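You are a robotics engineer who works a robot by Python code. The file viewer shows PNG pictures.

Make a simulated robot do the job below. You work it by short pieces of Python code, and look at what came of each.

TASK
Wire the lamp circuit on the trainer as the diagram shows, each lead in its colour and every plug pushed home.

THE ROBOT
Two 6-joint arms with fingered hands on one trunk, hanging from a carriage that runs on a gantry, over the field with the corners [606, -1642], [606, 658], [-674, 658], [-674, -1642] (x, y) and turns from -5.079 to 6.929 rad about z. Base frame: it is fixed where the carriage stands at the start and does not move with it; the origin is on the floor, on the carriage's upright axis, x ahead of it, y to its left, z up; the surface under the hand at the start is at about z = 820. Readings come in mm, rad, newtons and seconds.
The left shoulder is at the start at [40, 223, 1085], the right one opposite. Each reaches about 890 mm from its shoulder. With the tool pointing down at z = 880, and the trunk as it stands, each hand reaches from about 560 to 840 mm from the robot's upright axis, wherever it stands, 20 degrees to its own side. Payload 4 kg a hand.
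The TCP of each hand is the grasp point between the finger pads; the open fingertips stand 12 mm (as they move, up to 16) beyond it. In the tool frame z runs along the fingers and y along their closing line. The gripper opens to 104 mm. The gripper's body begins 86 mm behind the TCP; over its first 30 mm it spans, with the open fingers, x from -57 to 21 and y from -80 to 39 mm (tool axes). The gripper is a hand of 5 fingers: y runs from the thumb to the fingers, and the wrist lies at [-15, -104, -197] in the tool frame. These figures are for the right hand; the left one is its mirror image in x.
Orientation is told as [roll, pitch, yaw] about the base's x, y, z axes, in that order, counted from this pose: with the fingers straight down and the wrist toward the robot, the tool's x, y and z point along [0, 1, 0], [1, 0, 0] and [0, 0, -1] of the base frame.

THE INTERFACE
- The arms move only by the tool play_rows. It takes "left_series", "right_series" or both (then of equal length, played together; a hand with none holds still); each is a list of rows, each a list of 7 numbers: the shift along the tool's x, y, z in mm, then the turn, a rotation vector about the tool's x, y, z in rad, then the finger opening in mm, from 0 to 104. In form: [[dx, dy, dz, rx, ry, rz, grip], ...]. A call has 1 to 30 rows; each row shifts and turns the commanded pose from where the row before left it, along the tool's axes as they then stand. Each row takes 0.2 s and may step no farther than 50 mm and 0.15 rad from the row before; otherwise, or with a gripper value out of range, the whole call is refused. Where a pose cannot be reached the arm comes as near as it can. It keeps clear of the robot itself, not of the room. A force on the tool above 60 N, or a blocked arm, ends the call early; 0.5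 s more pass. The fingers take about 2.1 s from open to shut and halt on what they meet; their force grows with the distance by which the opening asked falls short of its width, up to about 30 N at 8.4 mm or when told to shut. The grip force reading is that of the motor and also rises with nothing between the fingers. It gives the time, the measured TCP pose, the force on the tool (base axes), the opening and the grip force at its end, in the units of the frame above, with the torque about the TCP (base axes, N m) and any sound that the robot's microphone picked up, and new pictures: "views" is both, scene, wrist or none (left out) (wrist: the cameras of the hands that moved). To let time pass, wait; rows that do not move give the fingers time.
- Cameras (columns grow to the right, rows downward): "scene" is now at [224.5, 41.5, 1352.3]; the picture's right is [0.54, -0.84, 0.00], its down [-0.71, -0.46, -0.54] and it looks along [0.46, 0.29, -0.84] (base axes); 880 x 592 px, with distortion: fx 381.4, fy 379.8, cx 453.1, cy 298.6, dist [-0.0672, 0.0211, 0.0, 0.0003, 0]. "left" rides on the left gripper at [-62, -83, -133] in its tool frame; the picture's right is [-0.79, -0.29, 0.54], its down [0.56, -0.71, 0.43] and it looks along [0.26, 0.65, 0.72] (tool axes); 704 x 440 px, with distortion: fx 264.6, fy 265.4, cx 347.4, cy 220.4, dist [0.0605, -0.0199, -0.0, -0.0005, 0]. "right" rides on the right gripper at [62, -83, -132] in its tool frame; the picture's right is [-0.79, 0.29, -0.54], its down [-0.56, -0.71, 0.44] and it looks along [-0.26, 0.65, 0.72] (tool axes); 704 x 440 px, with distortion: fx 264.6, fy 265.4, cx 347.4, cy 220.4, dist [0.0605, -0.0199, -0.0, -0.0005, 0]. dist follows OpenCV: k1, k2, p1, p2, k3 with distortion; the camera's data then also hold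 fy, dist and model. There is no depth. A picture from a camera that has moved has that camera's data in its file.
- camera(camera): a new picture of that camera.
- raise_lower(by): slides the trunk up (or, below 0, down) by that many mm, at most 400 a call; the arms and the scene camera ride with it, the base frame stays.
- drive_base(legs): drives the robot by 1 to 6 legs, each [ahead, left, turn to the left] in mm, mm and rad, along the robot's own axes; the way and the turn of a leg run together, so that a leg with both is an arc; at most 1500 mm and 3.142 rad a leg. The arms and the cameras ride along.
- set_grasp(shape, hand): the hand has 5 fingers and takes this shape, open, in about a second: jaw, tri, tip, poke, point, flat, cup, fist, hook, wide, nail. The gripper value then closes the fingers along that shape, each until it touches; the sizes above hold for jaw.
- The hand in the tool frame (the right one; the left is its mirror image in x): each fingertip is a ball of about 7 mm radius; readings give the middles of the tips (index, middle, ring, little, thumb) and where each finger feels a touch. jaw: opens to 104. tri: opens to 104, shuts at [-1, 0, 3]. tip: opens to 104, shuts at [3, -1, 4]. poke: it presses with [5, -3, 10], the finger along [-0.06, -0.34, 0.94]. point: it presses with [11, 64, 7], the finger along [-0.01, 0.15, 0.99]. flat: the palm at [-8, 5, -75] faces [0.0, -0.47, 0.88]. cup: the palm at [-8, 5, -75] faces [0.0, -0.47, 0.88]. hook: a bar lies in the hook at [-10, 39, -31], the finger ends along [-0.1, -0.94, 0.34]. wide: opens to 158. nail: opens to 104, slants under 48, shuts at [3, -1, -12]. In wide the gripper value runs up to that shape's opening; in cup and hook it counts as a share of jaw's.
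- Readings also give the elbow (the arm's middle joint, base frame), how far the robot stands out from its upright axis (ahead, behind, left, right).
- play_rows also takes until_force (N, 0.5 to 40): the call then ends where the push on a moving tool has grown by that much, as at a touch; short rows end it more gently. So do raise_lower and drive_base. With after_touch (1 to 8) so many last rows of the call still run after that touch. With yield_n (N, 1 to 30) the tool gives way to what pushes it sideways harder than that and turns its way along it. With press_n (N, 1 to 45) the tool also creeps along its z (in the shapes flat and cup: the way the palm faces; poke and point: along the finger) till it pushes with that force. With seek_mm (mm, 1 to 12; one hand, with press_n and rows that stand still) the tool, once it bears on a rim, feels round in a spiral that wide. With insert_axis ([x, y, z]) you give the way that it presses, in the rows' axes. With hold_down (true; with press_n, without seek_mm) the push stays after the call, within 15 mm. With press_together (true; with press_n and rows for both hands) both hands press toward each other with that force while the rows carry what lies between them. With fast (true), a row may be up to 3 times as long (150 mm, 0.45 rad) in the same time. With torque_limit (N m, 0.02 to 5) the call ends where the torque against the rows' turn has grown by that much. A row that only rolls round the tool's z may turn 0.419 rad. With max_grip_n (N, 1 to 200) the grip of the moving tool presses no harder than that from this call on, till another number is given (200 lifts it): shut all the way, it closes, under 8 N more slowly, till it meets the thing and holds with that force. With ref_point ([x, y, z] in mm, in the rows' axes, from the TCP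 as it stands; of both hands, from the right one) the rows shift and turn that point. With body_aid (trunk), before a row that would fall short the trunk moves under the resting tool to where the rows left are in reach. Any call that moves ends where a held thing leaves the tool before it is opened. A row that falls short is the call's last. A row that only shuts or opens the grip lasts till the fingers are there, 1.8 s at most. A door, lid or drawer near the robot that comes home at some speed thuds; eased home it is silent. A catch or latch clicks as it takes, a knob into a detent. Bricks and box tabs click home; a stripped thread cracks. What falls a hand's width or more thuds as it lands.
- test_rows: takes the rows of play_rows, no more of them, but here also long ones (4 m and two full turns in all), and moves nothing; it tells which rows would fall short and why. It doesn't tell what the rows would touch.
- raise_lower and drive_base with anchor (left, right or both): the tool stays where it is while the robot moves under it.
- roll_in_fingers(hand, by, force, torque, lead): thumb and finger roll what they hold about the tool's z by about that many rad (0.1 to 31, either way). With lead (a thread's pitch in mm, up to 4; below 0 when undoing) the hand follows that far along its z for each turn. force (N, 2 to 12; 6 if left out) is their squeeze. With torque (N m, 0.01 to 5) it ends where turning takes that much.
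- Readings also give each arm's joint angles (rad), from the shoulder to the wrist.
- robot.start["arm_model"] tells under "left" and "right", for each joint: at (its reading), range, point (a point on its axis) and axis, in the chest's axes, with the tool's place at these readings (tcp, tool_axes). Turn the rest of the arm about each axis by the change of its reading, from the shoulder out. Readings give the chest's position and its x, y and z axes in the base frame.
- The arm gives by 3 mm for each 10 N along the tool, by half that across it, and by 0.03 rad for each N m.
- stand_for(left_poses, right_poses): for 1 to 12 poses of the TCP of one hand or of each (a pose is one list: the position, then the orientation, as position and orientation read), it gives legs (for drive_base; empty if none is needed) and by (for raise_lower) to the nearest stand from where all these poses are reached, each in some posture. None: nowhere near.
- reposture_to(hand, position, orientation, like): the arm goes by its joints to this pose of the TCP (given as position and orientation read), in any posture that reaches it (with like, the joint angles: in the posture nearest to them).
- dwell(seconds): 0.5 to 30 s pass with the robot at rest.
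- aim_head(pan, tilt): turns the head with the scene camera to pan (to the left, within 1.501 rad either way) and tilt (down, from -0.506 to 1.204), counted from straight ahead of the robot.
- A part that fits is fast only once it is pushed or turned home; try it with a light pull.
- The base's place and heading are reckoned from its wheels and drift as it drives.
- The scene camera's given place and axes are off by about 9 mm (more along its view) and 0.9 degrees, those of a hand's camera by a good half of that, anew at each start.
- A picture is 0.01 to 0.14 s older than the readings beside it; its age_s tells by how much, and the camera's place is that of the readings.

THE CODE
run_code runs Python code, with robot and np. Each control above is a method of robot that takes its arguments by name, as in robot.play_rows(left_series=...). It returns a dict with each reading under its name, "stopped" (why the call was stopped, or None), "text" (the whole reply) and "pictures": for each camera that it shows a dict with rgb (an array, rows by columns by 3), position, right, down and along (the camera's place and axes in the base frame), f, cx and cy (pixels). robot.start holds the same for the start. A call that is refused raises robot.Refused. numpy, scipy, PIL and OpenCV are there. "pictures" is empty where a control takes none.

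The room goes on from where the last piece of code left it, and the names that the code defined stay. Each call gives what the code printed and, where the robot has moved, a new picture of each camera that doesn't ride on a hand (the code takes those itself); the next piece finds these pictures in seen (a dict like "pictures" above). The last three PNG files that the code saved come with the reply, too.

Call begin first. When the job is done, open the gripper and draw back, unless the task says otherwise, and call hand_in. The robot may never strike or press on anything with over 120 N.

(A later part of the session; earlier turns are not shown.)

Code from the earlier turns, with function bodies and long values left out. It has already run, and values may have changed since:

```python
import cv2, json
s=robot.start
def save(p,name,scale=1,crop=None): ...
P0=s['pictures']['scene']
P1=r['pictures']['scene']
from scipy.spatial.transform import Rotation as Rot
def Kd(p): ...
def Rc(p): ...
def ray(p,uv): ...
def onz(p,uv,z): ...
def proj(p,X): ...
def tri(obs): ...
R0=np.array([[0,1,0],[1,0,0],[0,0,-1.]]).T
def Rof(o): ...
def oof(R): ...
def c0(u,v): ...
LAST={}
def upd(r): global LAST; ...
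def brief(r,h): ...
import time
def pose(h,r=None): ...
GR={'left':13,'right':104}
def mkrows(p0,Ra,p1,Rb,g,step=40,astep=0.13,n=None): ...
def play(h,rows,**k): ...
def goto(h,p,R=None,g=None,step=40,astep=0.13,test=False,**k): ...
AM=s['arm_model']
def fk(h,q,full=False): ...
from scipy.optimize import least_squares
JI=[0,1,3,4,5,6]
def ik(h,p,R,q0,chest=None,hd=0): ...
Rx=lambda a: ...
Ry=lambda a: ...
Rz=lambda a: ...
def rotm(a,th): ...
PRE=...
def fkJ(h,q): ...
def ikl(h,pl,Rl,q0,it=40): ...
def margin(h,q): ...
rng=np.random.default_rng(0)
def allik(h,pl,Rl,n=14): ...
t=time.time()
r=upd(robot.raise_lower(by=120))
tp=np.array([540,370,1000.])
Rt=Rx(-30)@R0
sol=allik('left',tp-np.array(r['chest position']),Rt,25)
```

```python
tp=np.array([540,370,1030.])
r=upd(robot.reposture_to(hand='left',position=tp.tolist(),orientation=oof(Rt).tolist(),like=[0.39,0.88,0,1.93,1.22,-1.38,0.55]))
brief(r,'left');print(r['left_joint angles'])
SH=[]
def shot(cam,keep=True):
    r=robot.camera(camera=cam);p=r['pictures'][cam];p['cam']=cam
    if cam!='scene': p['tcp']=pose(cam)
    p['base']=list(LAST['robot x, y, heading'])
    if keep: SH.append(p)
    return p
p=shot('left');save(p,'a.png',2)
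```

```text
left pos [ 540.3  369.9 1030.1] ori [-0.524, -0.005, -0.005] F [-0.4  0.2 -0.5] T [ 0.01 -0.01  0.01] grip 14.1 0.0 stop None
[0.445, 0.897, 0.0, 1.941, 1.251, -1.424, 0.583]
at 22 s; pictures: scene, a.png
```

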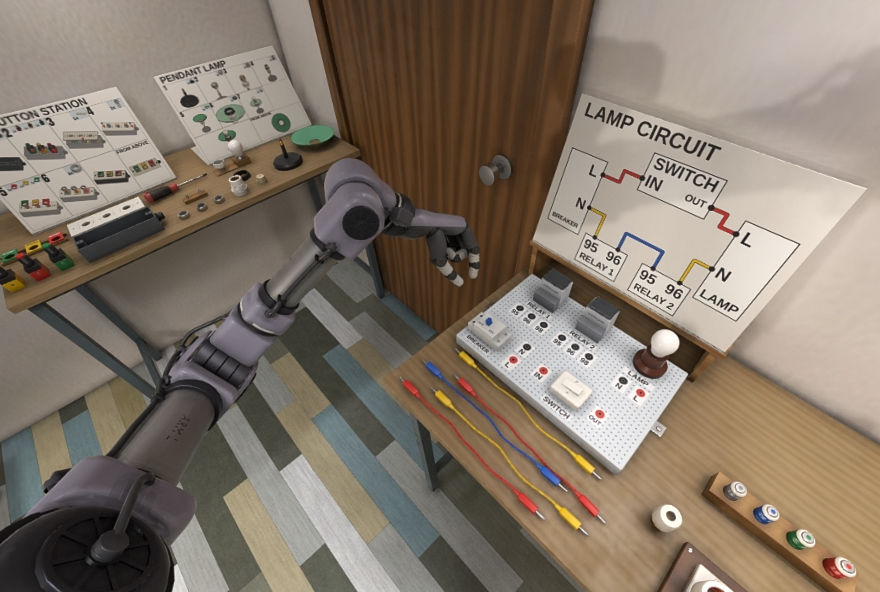

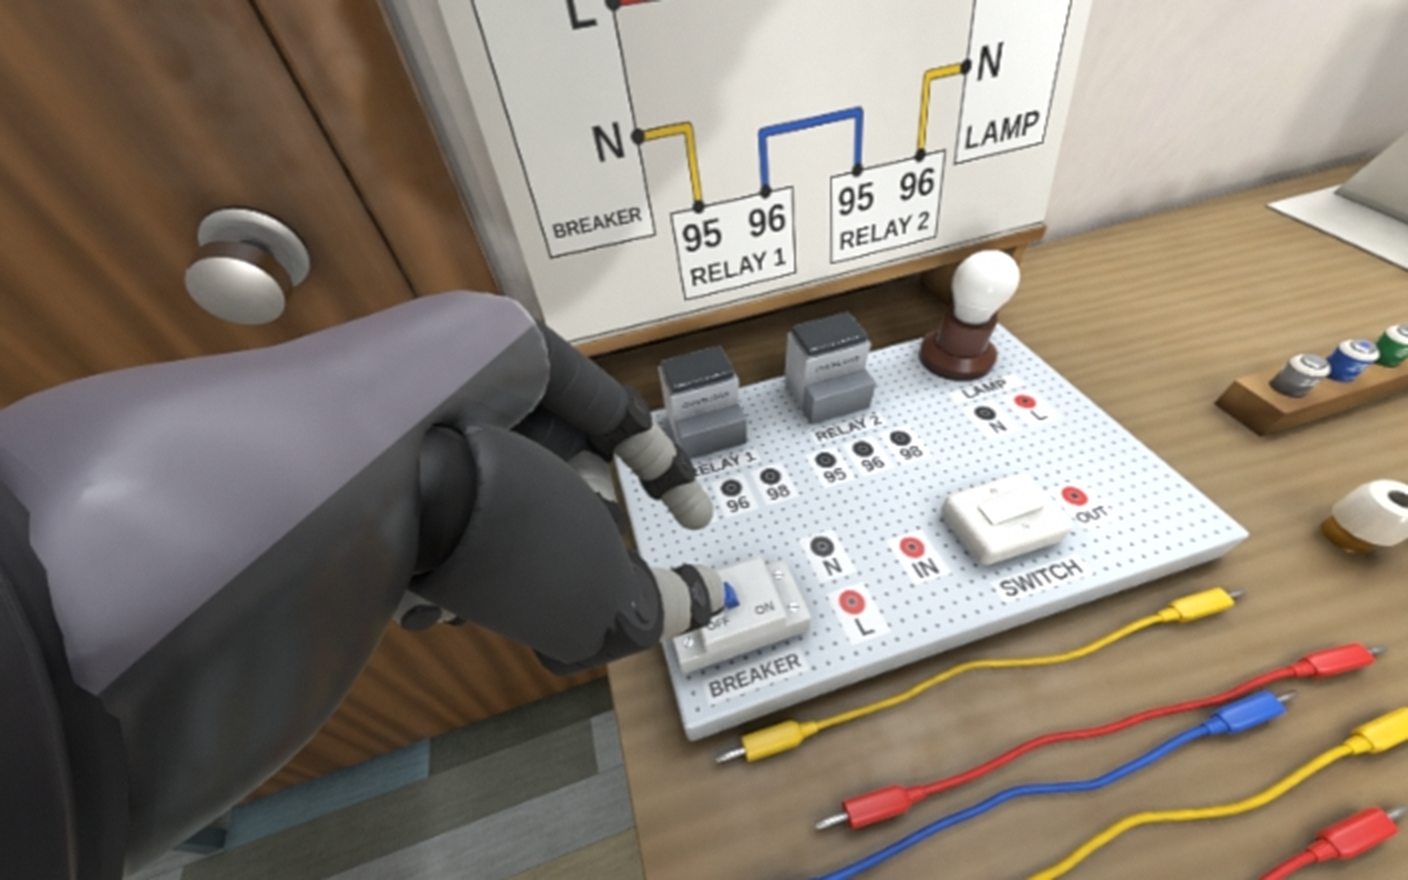

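```python
def chestT(r=None):
    r=r or LAST
    return np.array(r['chest position'],float),np.array(r['chest axes'],float).T
def pathok(h,wps,q0=None,C=None,start=None):
    c,Rc_=C or chestT()
    q=np.array(LAST[h+'_joint angles']) if q0 is None else np.array(q0)
    p0,Ra=start or pose(h);out=[]
    for p1,Rb in wps:
        p1=np.array(p1,float);rv=Rot.from_matrix(Ra.T@Rb).as_rotvec()
        n=max(1,int(max(np.linalg.norm(p1-p0)/30,np.linalg.norm(rv)/.12)));m=9;em=0;zl=9e9
        for i in range(1,n+1):
            p=p0+(p1-p0)*i/n;R=Ra@Rot.from_rotvec(rv*i/n).as_matrix()
            q,e=ikl(h,Rc_.T@(p-c),Rc_.T@R,q,15);m=min(m,margin(h,q));em=max(em,e)
        pts=fkJ(h,q)[3]@Rc_.T+c
        out.append((round(float(m),2),round(float(em),3),np.round(q[JI],1).tolist(),'elbow',np.round(pts[2]).tolist(),'wrist',np.round(pts[4]).tolist()))
        p0,Ra=p1,Rb
    return out
tour=[((530,370,930),Rx(-30)@R0),((620,380,950),Rx(-10)@R0),((600,440,950),Rx(25)@R0),((640,330,950),Rz(25)@Rx(-20)@R0),((650,280,960),Rx(-35)@R0),((620,220,960),Rz(-25)@Rx(-35)@R0),((660,170,980),Rx(-35)@R0),((560,300,960),Ry(15)@Rx(-30)@R0)]
for o in pathok('left',tour):print(o)
```

```text
(0.57, 0.0, [0.2, 0.8, 1.9, 1.2, -1.2, 0.5], 'elbow', [120.0, 481.0, 990.0], 'wrist', [426.0, 482.0, 1093.0])
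(0.4, 0.0, [0.6, 0.4, 1.6, 0.6, -1.6, 0.1], 'elbow', [253.0, 361.0, 971.0], 'wrist', [515.0, 429.0, 1142.0])
(0.37, 0.0, [0.6, 0.3, 1.7, -0.1, -1.6, -0.2], 'elbow', [250.0, 311.0, 945.0], 'wrist', [495.0, 370.0, 1135.0])
(0.39, 0.0, [0.6, 0.2, 1.7, 0.2, -1.6, 0.6], 'elbow', [258.0, 298.0, 948.0], 'wrist', [511.0, 360.0, 1130.0])
(0.46, 0.0, [0.7, 0.3, 1.5, 0.8, -1.5, 0.4], 'elbow', [266.0, 338.0, 970.0], 'wrist', [545.0, 405.0, 1113.0])
(0.3, 0.0, [0.8, 0.3, 1.5, 1.0, -1.7, 0.0], 'elbow', [290.0, 314.0, 985.0], 'wrist', [578.0, 378.0, 1113.0])
(0.36, 0.0, [0.7, 0.0, 1.6, 0.5, -1.6, 0.4], 'elbow', [289.0, 239.0, 966.0], 'wrist', [555.0, 295.0, 1133.0])
(0.18, 0.0, [0.6, 0.4, 1.8, 0.9, -1.8, 0.5], 'elbow', [239.0, 369.0, 964.0], 'wrist', [501.0, 412.0, 1145.0])
at 22 s; pictures: none, as the robot has not moved
```

```python
def mosaic(ps,name,cols=2,scale=1):
    ims=[np.asarray(p['rgb'] if isinstance(p,dict) else p) for p in ps]
    H=max(i.shape[0] for i in ims);W=max(i.shape[1] for i in ims)
    rows=(len(ims)+cols-1)//cols;M=np.zeros((rows*H,cols*W,3),np.uint8)
    for k,i in enumerate(ims): M[k//cols*H:k//cols*H+i.shape[0],k%cols*W:k%cols*W+i.shape[1]]=i
    save(M,name,scale)
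for p,R in tour:
    r=goto('left',p,R);r=upd(robot.dwell(seconds=0.5));brief(r,'left');print(r['chest position'])
    shot('left')
mosaic(SH[1:5],'a.png');mosaic(SH[5:9],'b.png')
```

```text
left pos [528.4 371.4 929.9] ori [-0.518, 0.004, 0.003] F [-0.2  0.   0.4] T [-0.01 -0.01  0.  ] grip 14.1 0.2 stop None
[-0.4, -0.4, 1204.4]
left pos [620.  380.4 951.8] ori [-0.181, -0.001, 0.001] F [-0.7  0.1 -0.5] T [ 0.03 -0.02 -0.03] grip 14.1 0.1 stop None
[-0.4, -0.4, 1204.4]
left pos [600.4 437.7 948.5] ori [0.434, 0.003, 0.006] F [-1.1 -0.1 -0.1] T [-0.01 -0.01  0.03] grip 14.1 0.0 stop None
[-0.4, -0.4, 1204.4]
left pos [640.1 330.  951.4] ori [-0.344, 0.001, 0.427] F [ 0.2 -0.7 -0.4] T [-0.01 -0.01  0.  ] grip 14.1 0.0 stop None
[-0.4, -0.4, 1204.4]
left pos [649.8 280.5 958.2] ori [-0.613, -0.005, 0.003] F [0.3 0.4 0.5] T [ 0.   -0.03 -0.05] grip 14.1 0.1 stop None
[-0.4, -0.4, 1204.4]
left pos [619.6 220.4 961.4] ori [-0.616, 0.003, -0.433] F [-0.7 -0.5 -0.3] T [0.04 0.03 0.02] grip 14.1 0.1 stop None
[-0.4, -0.4, 1204.4]
left pos [660.4 169.9 978.2] ori [-0.608, -0.006, -0.004] F [ 0.1 -0.1  0.8] T [ 0.   -0.03  0.01] grip 14.1 0.1 stop None
[-0.4, -0.4, 1204.4]
left pos [559.5 297.4 960.4] ori [-0.52, 0.265, 0.002] F [-0.8 -1.3  0.4] T [ 0.01 -0.02  0.01] grip 14.1 0.1 stop None
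[-0.4, -0.4, 1204.4]
at 37 s; pictures: scene, a.png, b.png
```

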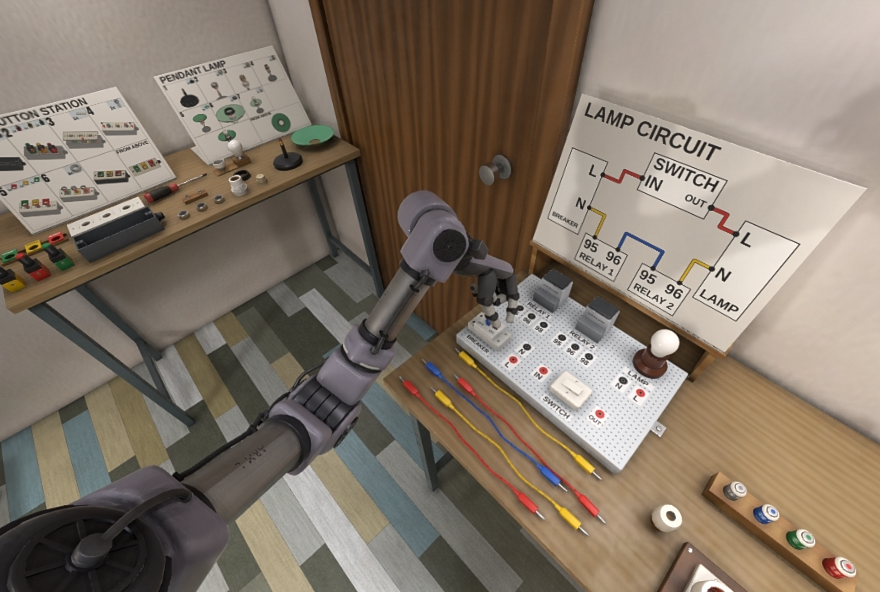

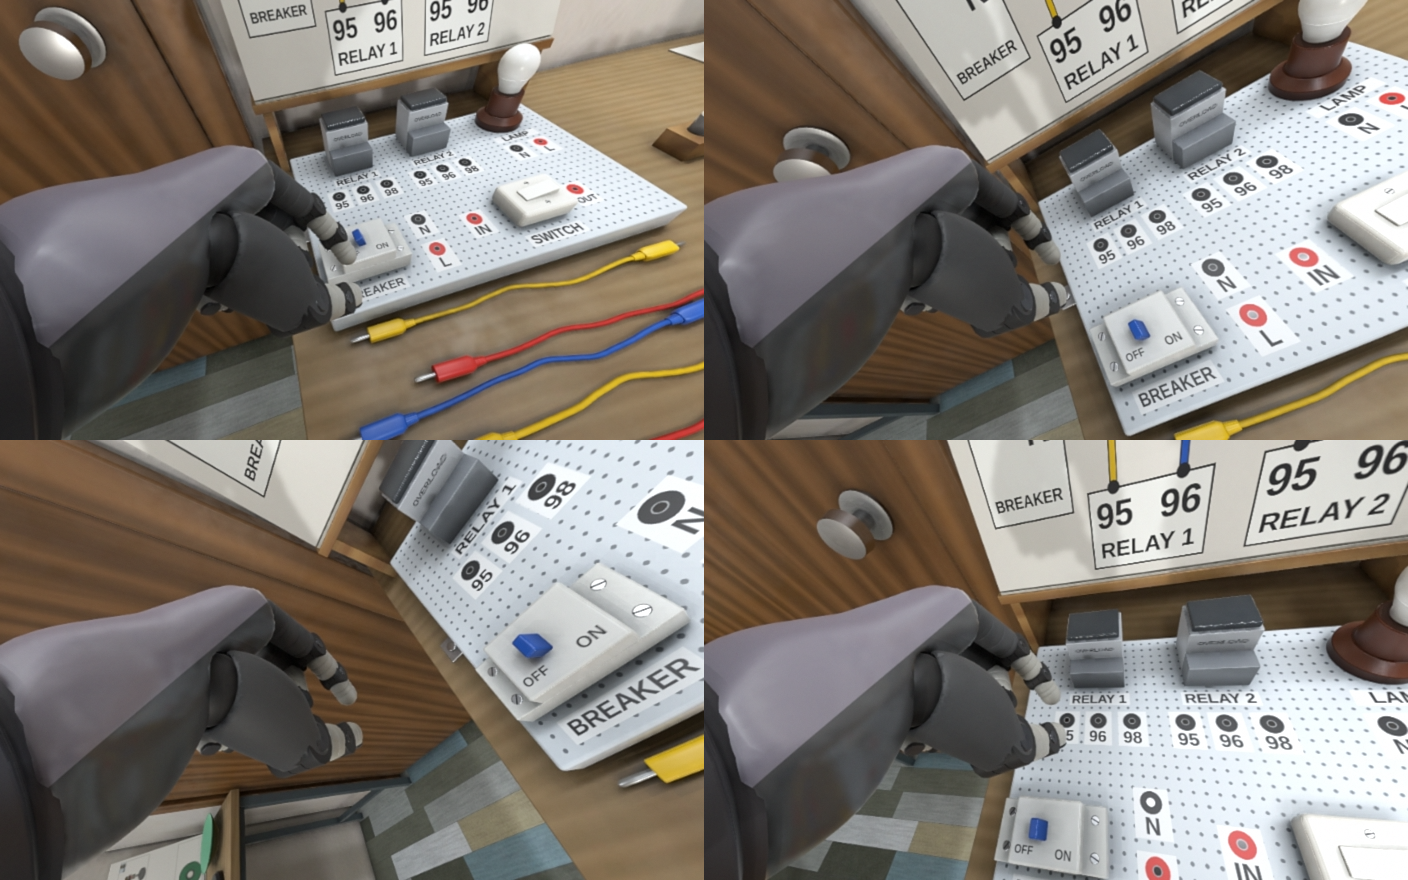

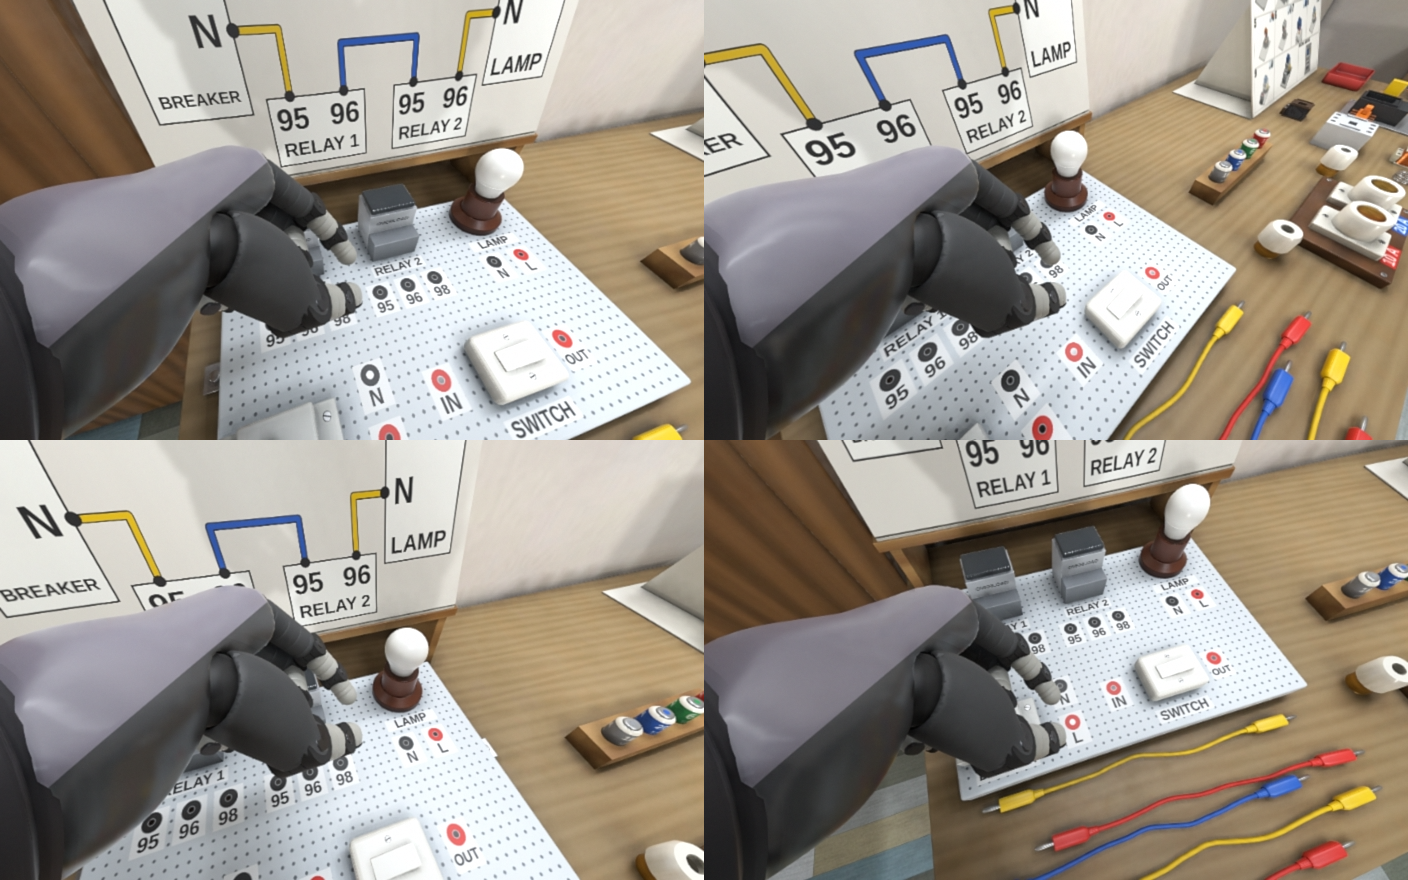

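```python
from scipy import ndimage as ndi
names=['R1_95','R1_96','R1_98','R2_95','R2_96','R2_98','N','L','IN','OUT','LN','LL']
man={0:dict(R1_96=(366,244),R1_98=(385,238),R2_95=(412,230),R2_96=(431,224),R2_98=(450,219),N=(411,273),L=(426,301),IN=(456,274),OUT=(537,248),LN=(492,206),LL=(512,201)),
1:dict(R1_95=(339,197),R1_96=(363,190),R1_98=(387,184),R2_95=(420,175),R2_96=(442,168),R2_98=(464,162),N=(418,219),L=(437,248),IN=(474,218),OUT=(575,189),LN=(516,148),LL=(540,142)),
2:dict(R1_95=(397,245),R1_96=(424,231),R1_98=(453,217),R2_95=(497,195),R2_96=(529,179),R2_98=(562,162),N=(509,268),L=(549,315),IN=(599,257),LN=(647,119),LL=(688,98)),
3:dict(R1_95=(471,131),R1_96=(503,93),R1_98=(541,48),N=(659,67)),
4:dict(R1_96=(394,281),R1_98=(427,282),R2_95=(481,283),R2_96=(522,284),R2_98=(567,285),N=(447,363),IN=(538,405)),
5:dict(R2_95=(380,292),R2_96=(407,285),R2_98=(435,278),N=(370,375),IN=(441,380),OUT=(562,339),LN=(494,261),LL=(521,254)),
6:dict(R1_95=(186,380),R1_96=(224,352),N=(306,381),IN=(370,351),OUT=(448,273),LN=(387,230),LL=(405,216)),
7:dict(R1_95=(151,382),R1_96=(191,370),R1_98=(228,358),R2_98=(344,323),OUT=(455,394),LN=(406,303),LL=(435,294)),
8:dict(R1_98=(331,198),R2_95=(368,189),R2_96=(391,182),R2_98=(415,176),L=(368,282),IN=(409,248),OUT=(510,218),LN=(468,161),LL=(493,154))}
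def blob(p,uv,rad):
    im=np.asarray(p['rgb']);S=4;w=int(rad*1.8+3);u0,v0=int(round(uv[0]))-w,int(round(uv[1]))-w
    if u0<0 or v0<0 or u0+2*w+1>im.shape[1] or v0+2*w+1>im.shape[0]: return None
    c=cv2.resize(im[v0:v0+2*w+1,u0:u0+2*w+1,1].astype(np.float32),None,fx=S,fy=S,interpolation=cv2.INTER_CUBIC)
    yy,xx=np.mgrid[:c.shape[0],:c.shape[1]];cu=(uv[0]-u0+.5)*S;cv=(uv[1]-v0+.5)*S
    near=np.hypot(xx-cu,yy-cv)<rad*S
    lo=np.percentile(c[near],15);hi=np.percentile(c,85)
    m=ndi.binary_fill_holes(c<(lo*.55+hi*.45))
    k=cv2.getStructuringElement(cv2.MORPH_ELLIPSE,(int(rad*S*.8)|1,)*2)
    m=cv2.morphologyEx(m.astype(np.uint8),cv2.MORPH_OPEN,k)
    lab,n=ndi.label(m);l=lab[int(cv),int(cu)]
    if l==0:return None
    y,x=ndi.center_of_mass(lab==l);a=(lab==l).sum()/S/S
    if a>1.6*np.pi*rad**2 or a<.3*np.pi*rad**2: return None
    return np.array([u0+(x+.5)/S-.5,v0+(y+.5)/S-.5])
SK={}
for n in names:
    SK[n],e=tri([(SH[i],np.array(m[n],float)) for i,m in man.items() if n in m]);print(n,SK[n],np.abs(e).max())
OB=[]
for i,m in man.items():
    for n,uv in m.items():
        rad=7*SH[i]['f']/((SK[n]-SH[i]['position'])@SH[i]['along'])
        b=blob(SH[i],uv,rad)
        if b is not None: OB.append((i,n,b))
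print(len(OB))
def corr(p,x):
    q=dict(p);R=Rc(p);q['position']=np.array(p['position'])+R@x[:3];R2=R@Rot.from_rotvec(x[3:6]).as_matrix()
    q['right'],q['down'],q['along']=R2.T;return q
def res(x):
    X=x[6:42].reshape(12,3);d=x[42:].reshape(-1,6)
    C=[corr(corr(SH[i],x[:6]),d[i]) for i in range(9)]
    r=[(proj(C[i],X[names.index(n)])[0]-b)/0.35 for i,n,b in OB]
    return np.r_[np.ravel(r),x[:3]/5,x[3:6]/.01,(d[:,:3]/.5).ravel(),(d[:,3:]/.002).ravel(),(X[:,2]-X[:,2].mean())/.3]
x0=np.r_[np.zeros(6),np.ravel([SK[n] for n in names]),np.zeros(54)]
o=least_squares(res,x0,x_scale=np.r_[[1]*3,[.003]*3,[1]*36,([1]*3+[.003]*3)*9],loss='soft_l1')
CAL={'left':o.x[:6].copy()};print(o.x[:3],np.degrees(o.x[3:6]),np.sqrt(np.mean((o.fun[:2*len(OB)]*.35)**2)))
for k,n in enumerate(names): SK[n]=o.x[6+3*k:9+3*k];print(n,SK[n])
print(o.x[42:].reshape(-1,6)*[1,1,1,1000,1000,1000])
```

```text
R1_95 [687.91 342.79 842.73] 5.2
R1_96 [685.95 310.59 845.3 ] 5.1
R1_98 [685.27 279.27 846.22] 3.8
R2_95 [685.28 232.56 845.49] 2.5
R2_96 [683.92 202.22 848.45] 2.0
R2_98 [686.71 166.71 843.17] 2.9
N [617.57 268.71 845.98] 6.2
L [575.54 268.81 845.88] 1.8
IN [597.74 211.85 844.58] 3.4
OUT [597.64  88.16 845.94] 2.1
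LN [685.59  93.23 846.89] 1.8
LL [686.09  56.59 845.93] 1.5
67
[ 4.13 -1.57 -5.52] [-0.4  -0.13  0.06] 0.06669488667574829
R1_95 [681.21 340.07 849.46]
R1_96 [681.25 308.19 849.49]
R1_98 [681.2  276.23 849.44]
R2_95 [681.21 230.02 849.46]
R2_96 [681.23 198.1  849.45]
R2_98 [681.19 165.95 849.44]
N [613.04 265.98 849.46]
L [570.97 266.04 849.49]
IN [593.02 209.93 849.46]
OUT [593.13  86.1  849.48]
LN [681.19  91.09 849.5 ]
LL [681.25  55.14 849.47]
[[ 0.04 -0.11 -0.03  0.7  -0.03 -1.7 ]
 [ 0.12 -0.11 -0.61  1.09  2.09  0.26]
 [ 0.21  0.2  -0.03 -1.14  0.69  0.1 ]
 [-0.14 -0.15  0.01  0.38 -0.41 -0.62]
 [ 0.03  0.14  0.47 -0.33 -0.93 -0.08]
 [ 0.04  0.   -0.04 -0.05  0.88  0.85]
 [-0.42  0.05 -0.07 -0.31 -1.47  1.02]
 [ 0.18 -0.21 -0.17  0.52  0.68 -0.4 ]
 [-0.1   0.17  0.41 -1.22 -1.45  0.36]]
at 37 s; pictures: none, as the robot has not moved
```

```python
from PIL import ImageDraw
def detect(p,skip=(),tol=1.0):
    out={}
    for n in names:
        if n in skip: continue
        d=(SK[n]-p['position'])@p['along']
        if d<30: continue
        uv=proj(p,SK[n])[0];rad=7*p['f']/d
        try: b=blob(p,uv,rad)
        except Exception: b=None
        if b is not None and np.linalg.norm(b-uv)<rad*tol: out[n]=b
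    return out
def fitcam(p,ob,sp=5,sr=.01,px=.3):
    def f(x):
        q=corr(p,x);return np.r_[np.ravel([(proj(q,SK[n])[0]-b)/px for n,b in ob.items()]),x[:3]/sp,x[3:]/sr]
    o=least_squares(f,np.zeros(6),x_scale=[1,1,1,.003,.003,.003],loss='soft_l1')
    return o.x,np.abs(o.fun[:-6]).reshape(-1,2).max(1)*px
ob0=dict(R1_95=(458,233),R1_96=(501,252),R2_95=(611,300),R2_96=(660,321),N=(502,348),L=(463,395),IN=(568,410),OUT=(772,508),LN=(828,395),LL=(888,421))
x,e=fitcam(P0,{n:np.array(c0(*v))-1/3 for n,v in ob0.items()},9,.015);print(x,e)
Pn=shot('scene')
ps=[P0,P1,Pn];obs=[detect(corr(p,x)) for p in ps];print([len(o) for o in obs])
def f(x): return np.r_[np.concatenate([np.ravel([(proj(corr(p,x),SK[n])[0]-b)/.3 for n,b in ob.items()]) for p,ob in zip(ps,obs)]),x[:3]/9,x[3:]/.015]
o=least_squares(f,x,x_scale=[1,1,1,.003,.003,.003],loss='soft_l1');CAL['scene']=o.x;print(o.x[:3],np.degrees(o.x[3:]),np.abs(o.fun*.3).round(1))
def cal(p): return corr(p,CAL[p.get('cam','scene')])
def ortho(p,z,x0,x1,y0,y1,s=3,grid=20):
    xs=np.arange(x1,x0,-1/s);ys=np.arange(y1,y0,-1/s)
    X,Y=np.meshgrid(xs,ys,indexing='ij');P=np.stack([X.ravel(),Y.ravel(),np.full(X.size,z)],1)
    Yc=(P-p['position'])@Rc(p);n=Yc[:,:2]/Yc[:,2:];r2=(n**2).sum(1);d=p['dist']
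    k=1+d[0]*r2+d[1]*r2**2
    u=(n[:,0]*k+2*d[2]*n[:,0]*n[:,1]+d[3]*(r2+2*n[:,0]**2))*p['f']+p['cx'];v=(n[:,1]*k+d[2]*(r2+2*n[:,1]**2)+2*d[3]*n[:,0]*n[:,1])*p['fy']+p['cy']
    u[(Yc[:,2]<1)|(r2>3.2)]=-9
    im=cv2.remap(np.asarray(p['rgb']),u.reshape(X.shape).astype(np.float32),v.reshape(X.shape).astype(np.float32),cv2.INTER_CUBIC)
    if grid:
        ov=im.copy()
        for x in range(int(np.ceil(x0/grid))*grid,int(x1),grid):
            r=int(round((x1-x)*s));cv2.line(ov,(0,r),(im.shape[1],r),(0,255,255),1);cv2.putText(im,str(x),(2,r-2),0,.4,(255,255,255),1);cv2.putText(ov,str(x),(2,r-2),0,.4,(255,255,255),1)
        for y in range(int(np.ceil(y0/grid))*grid,int(y1),grid):
            c=int(round((y1-y)*s));cv2.line(ov,(c,0),(c,im.shape[0]),(0,255,255),1);cv2.putText(im,str(y),(c+2,12),0,.4,(255,255,255),1);cv2.putText(ov,str(y),(c+2,12),0,.4,(255,255,255),1)
        im=cv2.addWeighted(im,.7,ov,.3,0)
    return im
mosaic([ortho(cal(P0),826,370,560,-30,420),ortho(cal(SH[8]),826,370,560,-30,420)],'a.png',1)
save(SH[1],'b.png',5,(330,300,530,440))
```

```text
[ 2.64  4.13  0.17 -0.   -0.01  0.01] [0.04 0.1  0.34 0.16 0.09 0.09 0.17 0.19 0.03 0.2 ]
[12, 12, 11]
[ 5.1   1.46 -1.2 ] [-0.38 -0.76  0.61] [0.  0.1 0.  0.1 0.1 0.1 0.  0.  0.  0.  0.1 0.1 0.1 0.  0.  0.1 0.1 0.1 0.1 0.2 0.1 0.1 0.1 0.  0.  0.1 0.  0.  0.  0.1 0.1 0.  0.1 0.1 0.1 0.  0.
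 0.1 0.  0.  0.1 0.  0.1 0.1 0.1 0.  0.1 0.1 0.1 0.  0.  0.  0.1 0.  0.  0.  0.  0.  0.  0.  0.  0.  0.  0.  0.1 0.1 0.1 0.  0.1 0.1 0.2 0.  0.  0.1
 0.3 0.2]
at 37 s; pictures: a.png, b.png
```

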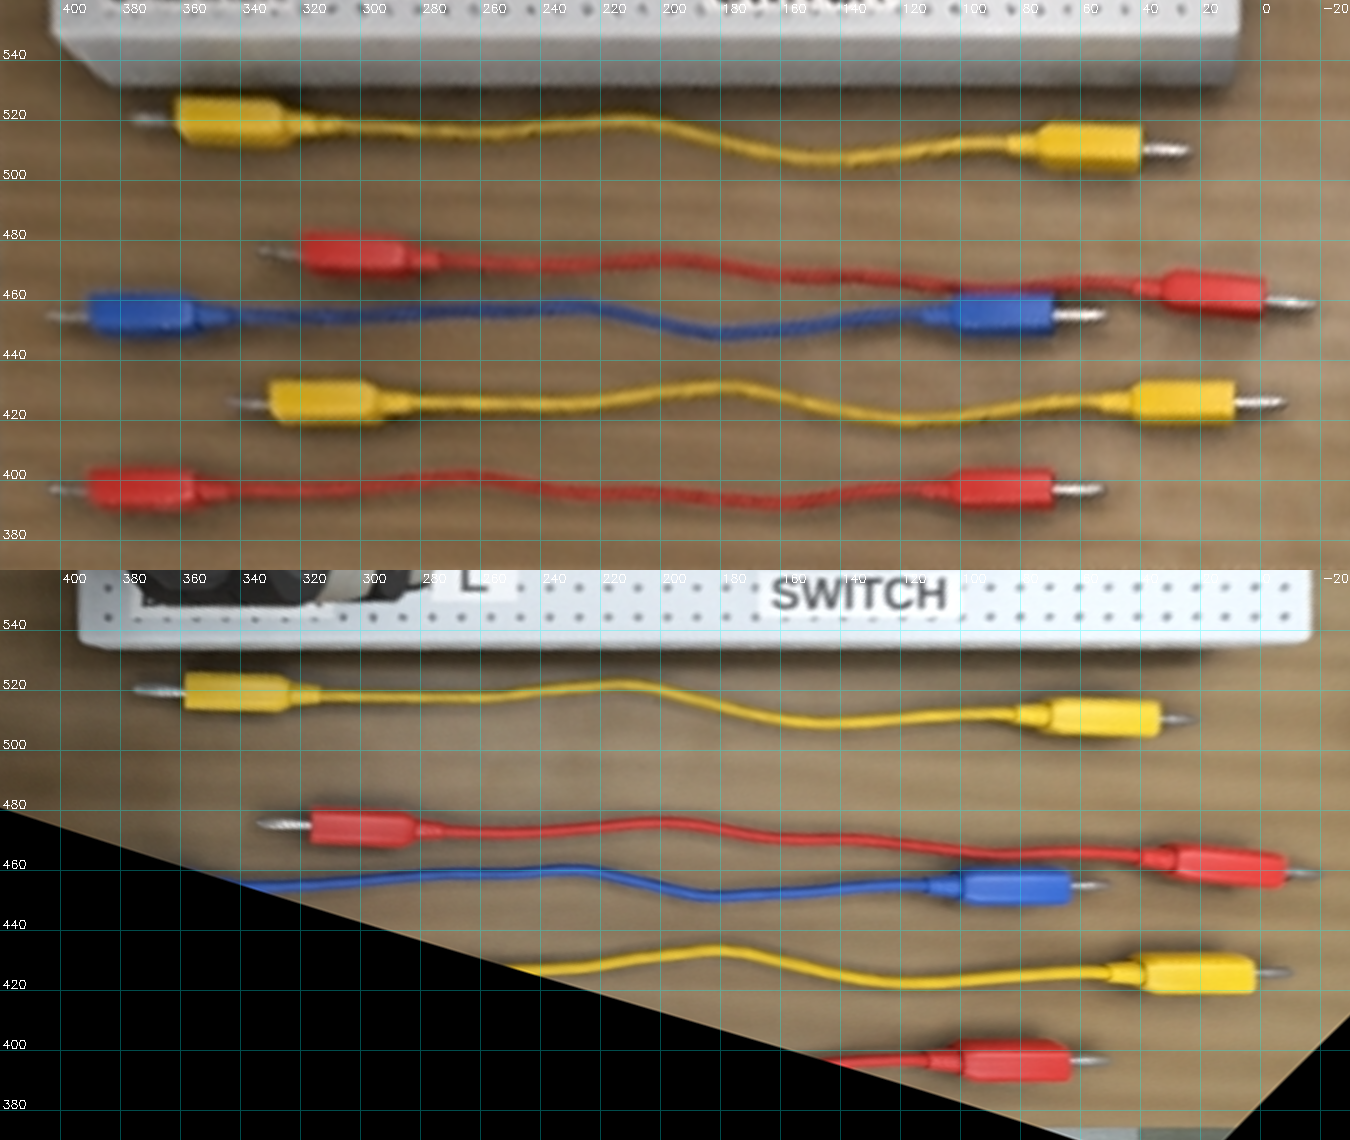

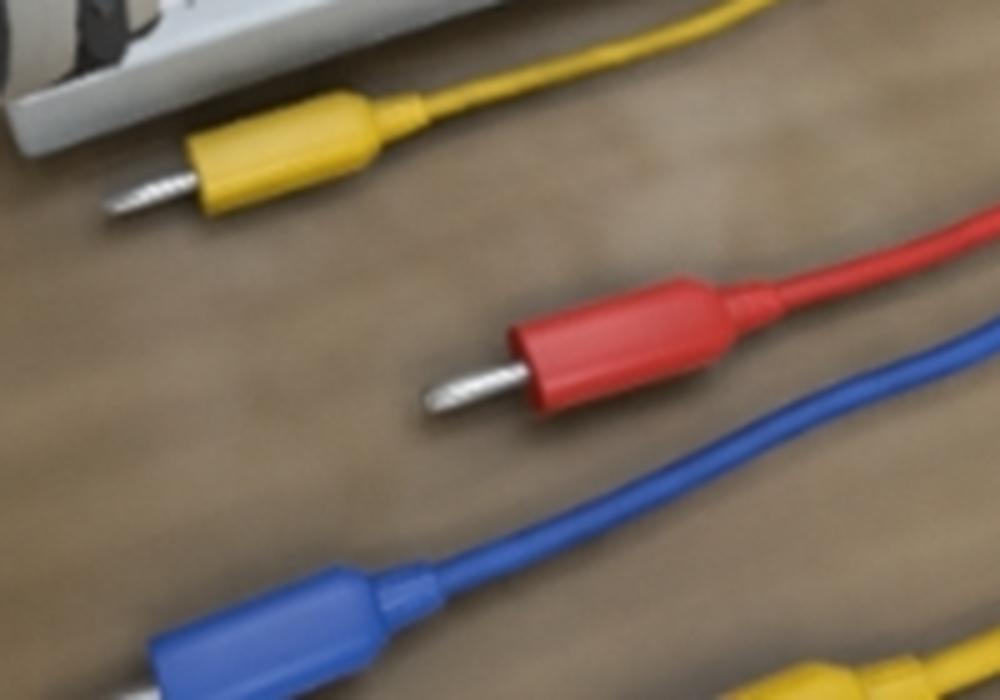

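```python
print(Pn['position'])
views=[((520,330,1150),Rx(-35)@R0),((540,330,1200),Rz(-50)@Rx(-35)@R0),((540,330,1250),Ry(-60)@Rx(-20)@R0),((520,330,1250),Rx(-70)@Ry(-40)@R0),((520,380,1200),Rz(-60)@Rx(30)@R0)]
for o in pathok('left',views):print(o)
for p,R in views:
    v=np.array(p)-Pn['position'];print(R.T@v/np.linalg.norm(v),np.linalg.norm(v))
```

```text
[ 220.3   62.1 1485. ]
(0.18, 0.0, [0.7, 0.9, 2.0, 1.4, -1.6, 0.8], 'elbow', [205.0, 490.0, 1061.0], 'wrist', [416.0, 455.0, 1303.0])
(0.0, 0.414, [1.3, 0.5, 1.2, 1.5, -2.0, 0.0], 'elbow', [337.0, 393.0, 1159.0], 'wrist', [568.0, 497.0, 1358.0])
(0.0, 0.232, [0.2, 1.2, 2.3, 0.3, -0.5, 1.2], 'elbow', [91.0, 545.0, 1090.0], 'wrist', [332.0, 412.0, 1250.0])
(0.08, 0.491, [0.3, 1.1, 2.4, 0.9, -0.9, 1.8], 'elbow', [109.0, 536.0, 1078.0], 'wrist', [326.0, 386.0, 1260.0])
(0.04, 0.495, [1.0, 0.7, 2.1, 1.2, -2.0, -0.6], 'elbow', [265.0, 456.0, 1084.0], 'wrist', [394.0, 428.0, 1378.0])
[0.79 0.57 0.23] 523.2738288888524
[ 1.    0.   -0.01] 505.17670175889936
[ 0.81 -0.09  0.58] 478.7520234944182
[0.67 0.73 0.13] 465.6345133256339
[ 0.42 -0.24  0.87] 521.6373261184441
at 37 s; pictures: none, as the robot has not moved
```

```python
r=goto('left',(520,330,1120),Rx(-35)@R0)
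r=upd(robot.aim_head(pan=0.75,tilt=0.7));H1=shot('scene');H1['tcp']=pose('left')
uv=proj(cal(H1),pose('left')[0])[0];print(uv)
save(H1,'a.png',4,(int(uv[0])-170,int(uv[1])-170,int(uv[0])+80,int(uv[1])+50))
ps=[]
for pan,tilt in [(1.5,0.7),(-0.7,0.7),(-1.5,0.7),(0,1.2)]:
    r=upd(robot.aim_head(pan=pan,tilt=tilt));ps.append(r['pictures']['scene'])
ROOM=ps
mosaic(ps,'b.png',2,0.85)
```

```text
[457.35 319.4 ]
at 47 s; pictures: scene, a.png, b.png
```

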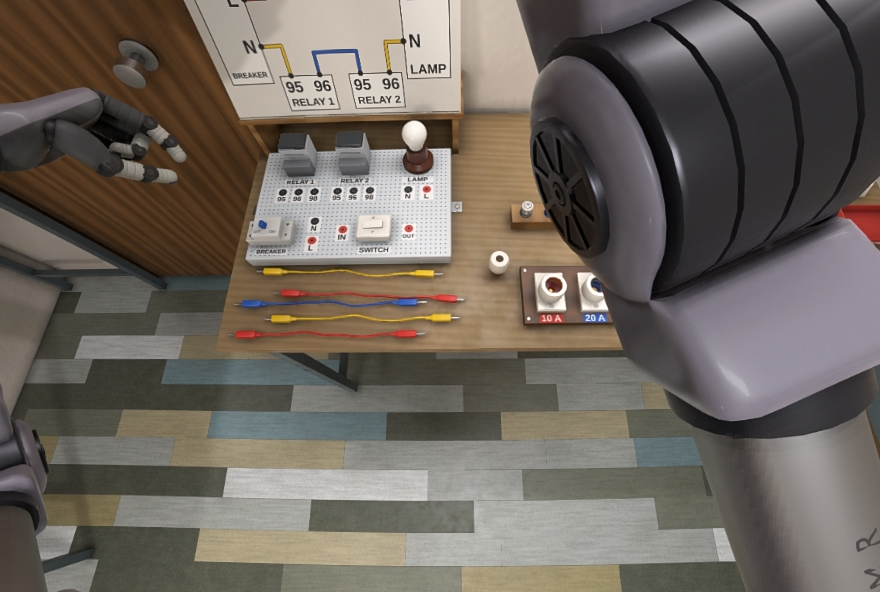

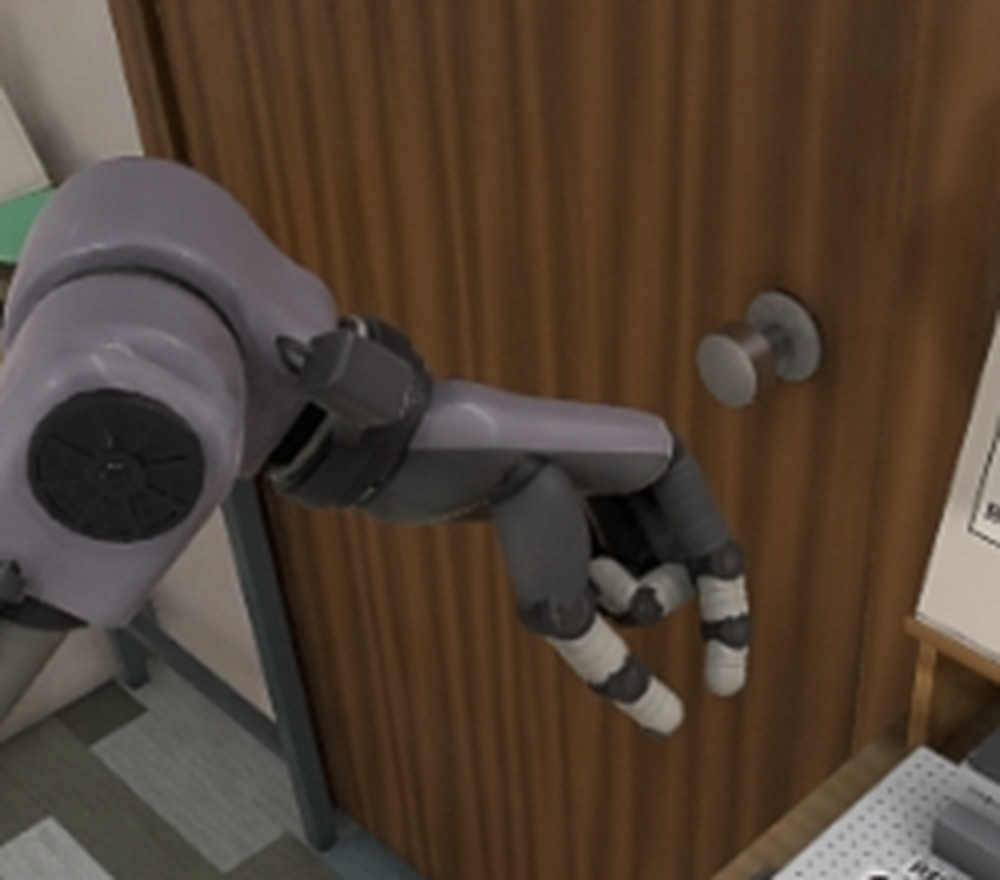

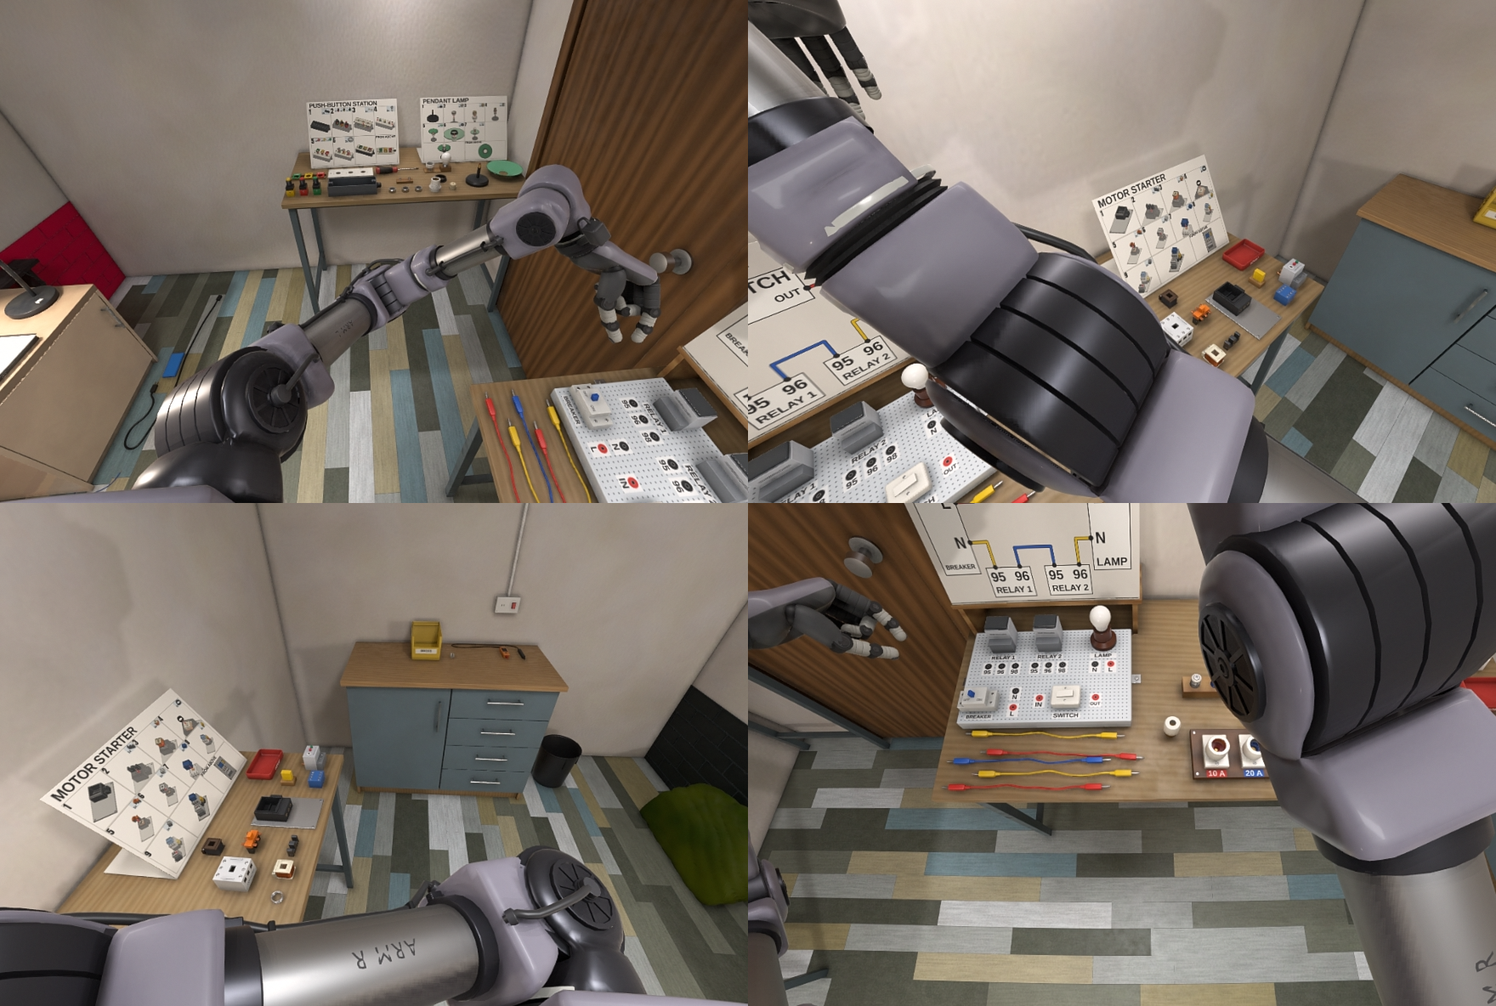

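```python
print(onz(ROOM[0],(283/.85,208/.85),820),onz(ROOM[0],(95/.85,285/.85),820))
ft=np.mean([robot.dwell(seconds=0.5)['left_fingertips'] for i in range(6)],0);print(ft)
r=upd(robot.dwell(seconds=0.5))
def gframe(h,a,skew=18.5):
    m=1 if h=='right' else -1;k=np.radians(skew);a=np.radians(a)
    u=np.array([m*np.sin(k),np.cos(k),0]);e=np.array([m*np.cos(k),-np.sin(k),0])
    return u,np.cos(a)*e+np.sin(a)*np.array([0,0,1.])
PC={'left':np.array([-3.1,-.7,3.8]),'right':np.array([3.1,-.7,3.8])}
def align(u,p,U,P):
    def fr(u,p):
        p=p/np.linalg.norm(p);u=u-p*(u@p);u/=np.linalg.norm(u);return np.array([u,p,np.cross(u,p)]).T
    return fr(np.array(U,float),np.array(P,float))@fr(np.array(u,float),np.array(p,float)).T
def dirv(d): return np.array([np.cos(np.radians(d)),np.sin(np.radians(d)),0])
def graspR(h,psi,a):
    u,p=gframe(h,a);return align(u,p,dirv(psi+(90 if h=='left' else -90)),dirv(psi))
def insR(h,phi,a):
    u,p=gframe(h,a);return align(u,p,dirv(phi),[0,0,-1])
print(np.degrees(oof(graspR('left',-90,33))),np.degrees(oof(insR('left',-45,33))))
# reach map, chest frame, natural posture
QN={'left':np.array([0.3,0.5,0,1.6,0.6,-1.3,0.2])}
def best(h,pl,Rl):
    b=(-1,None)
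    for q5,q7 in [(0.6,.2),(-.8,-.5),(1.6,0),(0,-1.5)]:
        q0=QN['left'].copy();q0[4]=q5;q0[6]=q7
        q,e=ikl(h,np.array(pl,float),Rl,q0,30)
        if e<1e-3 and q[5]<0 and q[1]<1.8 and margin(h,q)>b[0]: b=(margin(h,q),q)
    return b
for nm,R in [('grasp',graspR('left',-90,33)),('grasp-45',graspR('left',-135,33)),('grasp-90',graspR('left',180,33)),('ins0',insR('left',0,33)),('ins-45',insR('left',-45,33)),('ins-80',insR('left',-80,33))]:
    print(nm,' y=',list(range(-100,701,100)))
    for x in [300,400,500,600,700]:
        print(x,[round(float(best('left',(x,y,-400),R)[0]),1) for y in range(-100,701,100)])
```

```text
[-157.68 1209.03  820.  ] [-664.63  814.54  820.  ]
[[ -7.7  12.6   3.8]
 [  9.9  -3.8 -47. ]
 [ 26.5  -6.5 -55.7]
 [ 42.1  -9.2 -61. ]
 [ -0.1 -14.1   2.3]]
[-31.63   9.95  15.67] [ 55.6  -15.43 -34.67]
grasp  y= [-100, 0, 100, 200, 300, 400, 500, 600, 700]
300 [-1.0, -1.0, -1.0, -1.0, -1.0, -1.0, -1.0, -1.0, 0.3]
400 [-1.0, -1.0, -1.0, 0.2, 0.3, 0.4, -1.0, 0.8, 0.6]
500 [-1.0, -1.0, 0.0, 0.4, 0.6, 0.7, 1.0, 0.8, -1.0]
600 [-1.0, -1.0, 0.2, 0.4, 0.7, 0.8, 0.8, -1.0, -1.0]
700 [-1.0, 0.1, 0.2, 0.4, 0.6, 0.6, -1.0, -1.0, -1.0]
grasp-45  y= [-100, 0, 100, 200, 300, 400, 500, 600, 700]
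300 [-1.0, -1.0, 0.1, 0.1, 0.3, -1.0, 0.1, 0.6, -1.0]
400 [-1.0, -1.0, 0.1, 0.3, 0.6, 0.6, 0.5, 0.2, -1.0]
500 [-1.0, 0.0, 0.2, 0.3, 0.3, 0.4, 0.3, -1.0, -1.0]
600 [-1.0, 0.1, 0.3, 0.4, 0.4, -1.0, -1.0, -1.0, -1.0]
700 [-1.0, -1.0, -1.0, -1.0, -1.0, -1.0, -1.0, -1.0, -1.0]
grasp-90  y= [-100, 0, 100, 200, 300, 400, 500, 600, 700]
300 [-1.0, -1.0, -1.0, -1.0, 0.0, 0.2, 0.1, -1.0, -1.0]
400 [-1.0, -1.0, -1.0, -1.0, -1.0, -1.0, -1.0, -1.0, -1.0]
500 [-1.0, 0.1, -1.0, -1.0, -1.0, -1.0, -1.0, -1.0, -1.0]
600 [-1.0, -1.0, -1.0, -1.0, -1.0, -1.0, -1.0, -1.0, -1.0]
700 [-1.0, -1.0, -1.0, -1.0, -1.0, -1.0, -1.0, -1.0, -1.0]
ins0  y= [-100, 0, 100, 200, 300, 400, 500, 600, 700]
300 [-1.0, -1.0, -1.0, -1.0, -1.0, 0.3, 0.5, 0.4, 0.3]
400 [-1.0, -1.0, -1.0, -1.0, 0.0, 0.3, 0.7, 0.8, 0.8]
500 [-1.0, -1.0, -1.0, -1.0, 0.1, 0.3, 0.6, 0.8, 1.0]
600 [-1.0, -1.0, -1.0, 0.0, 0.2, 0.4, 0.6, 0.7, 0.6]
700 [-1.0, -1.0, -1.0, -1.0, 0.2, 0.4, 0.3, -1.0, -1.0]
ins-45  y= [-100, 0, 100, 200, 300, 400, 500, 600, 700]
300 [-1.0, -1.0, -1.0, -1.0, 0.2, 0.2, -1.0, -1.0, -1.0]
400 [-1.0, -1.0, -1.0, -1.0, 0.2, 0.5, 0.4, 0.3, 0.3]
500 [-1.0, -1.0, -1.0, -1.0, 0.3, 0.6, 0.9, -1.0, -1.0]
600 [-1.0, -1.0, -1.0, 0.1, 0.3, 0.6, 0.8, 1.0, 0.9]
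700 [-1.0, -1.0, 0.0, 0.2, 0.3, 0.5, 0.7, 0.8, -1.0]
ins-80  y= [-100, 0, 100, 200, 300, 400, 500, 600, 700]
300 [-1.0, -1.0, -1.0, 0.0, -1.0, -1.0, -1.0, -1.0, -1.0]
400 [-1.0, -1.0, -1.0, 0.2, 0.3, -1.0, -1.0, -1.0, 0.2]
500 [-1.0, -1.0, -1.0, 0.4, 0.4, 0.6, 0.3, 0.3, -1.0]
600 [-1.0, -1.0, 0.1, 0.4, 0.7, 0.9, 0.8, 0.5, -1.0]
700 [-1.0, -1.0, 0.2, 0.4, 0.6, 0.9, 0.6, -1.0, -1.0]
at 51 s; pictures: scene
```

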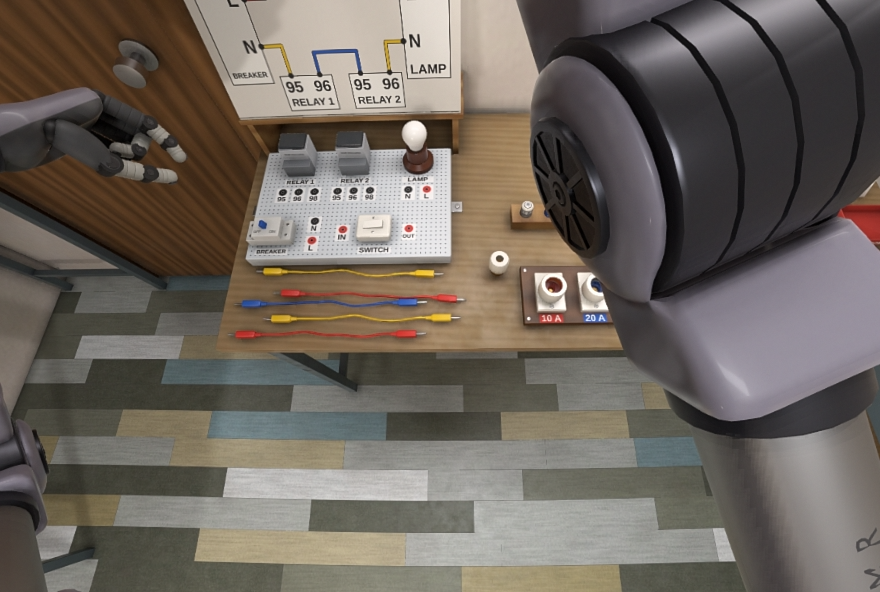

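```python
tp=np.array([480,-380,1130.]);Rt=Rx(35)@R0
sol=allik('right',tp-np.array(LAST['chest position']),Rt,30)
for q in sol: print(q,margin('right',q),fkJ('right',q)[3][2]+LAST['chest position'])
q=[q for q in sol if q[5]<0 and q[1]<1.6 and abs(q[4])<2][0]
r=upd(robot.reposture_to(hand='right',position=tp.tolist(),orientation=oof(Rt).tolist(),like=q.tolist()));brief(r,'right')
r=upd(robot.set_grasp(shape='tip',hand='right'));r=play('right',[[0,0,0,0,0,0,13]]*2)
r=upd(robot.raise_lower(by=30))
r=upd(robot.drive_base(legs=[[-20,-330,0]]));print(r['text'])
r=upd(robot.aim_head(pan=0.85,tilt=0.9))
```

```text
[ 0.45  1.27  0.    1.64 -1.4   1.3  -2.81] 0.1920973313742671 [ 111.77 -551.93 1125.71]
Traceback (most recent call last):
  File "code15", line 5, in <module>
    q=[q for q in sol if q[5]<0 and q[1]<1.6 and abs(q[4])<2][0]
      ~~~~~~~~~~~~~~~~~~~~~~~~~~~~~~~~~~~~~~~~~~~~~~~~~~~~~~~^^^
IndexError: list index out of range
at 51 s; pictures: none, as the robot has not moved
```

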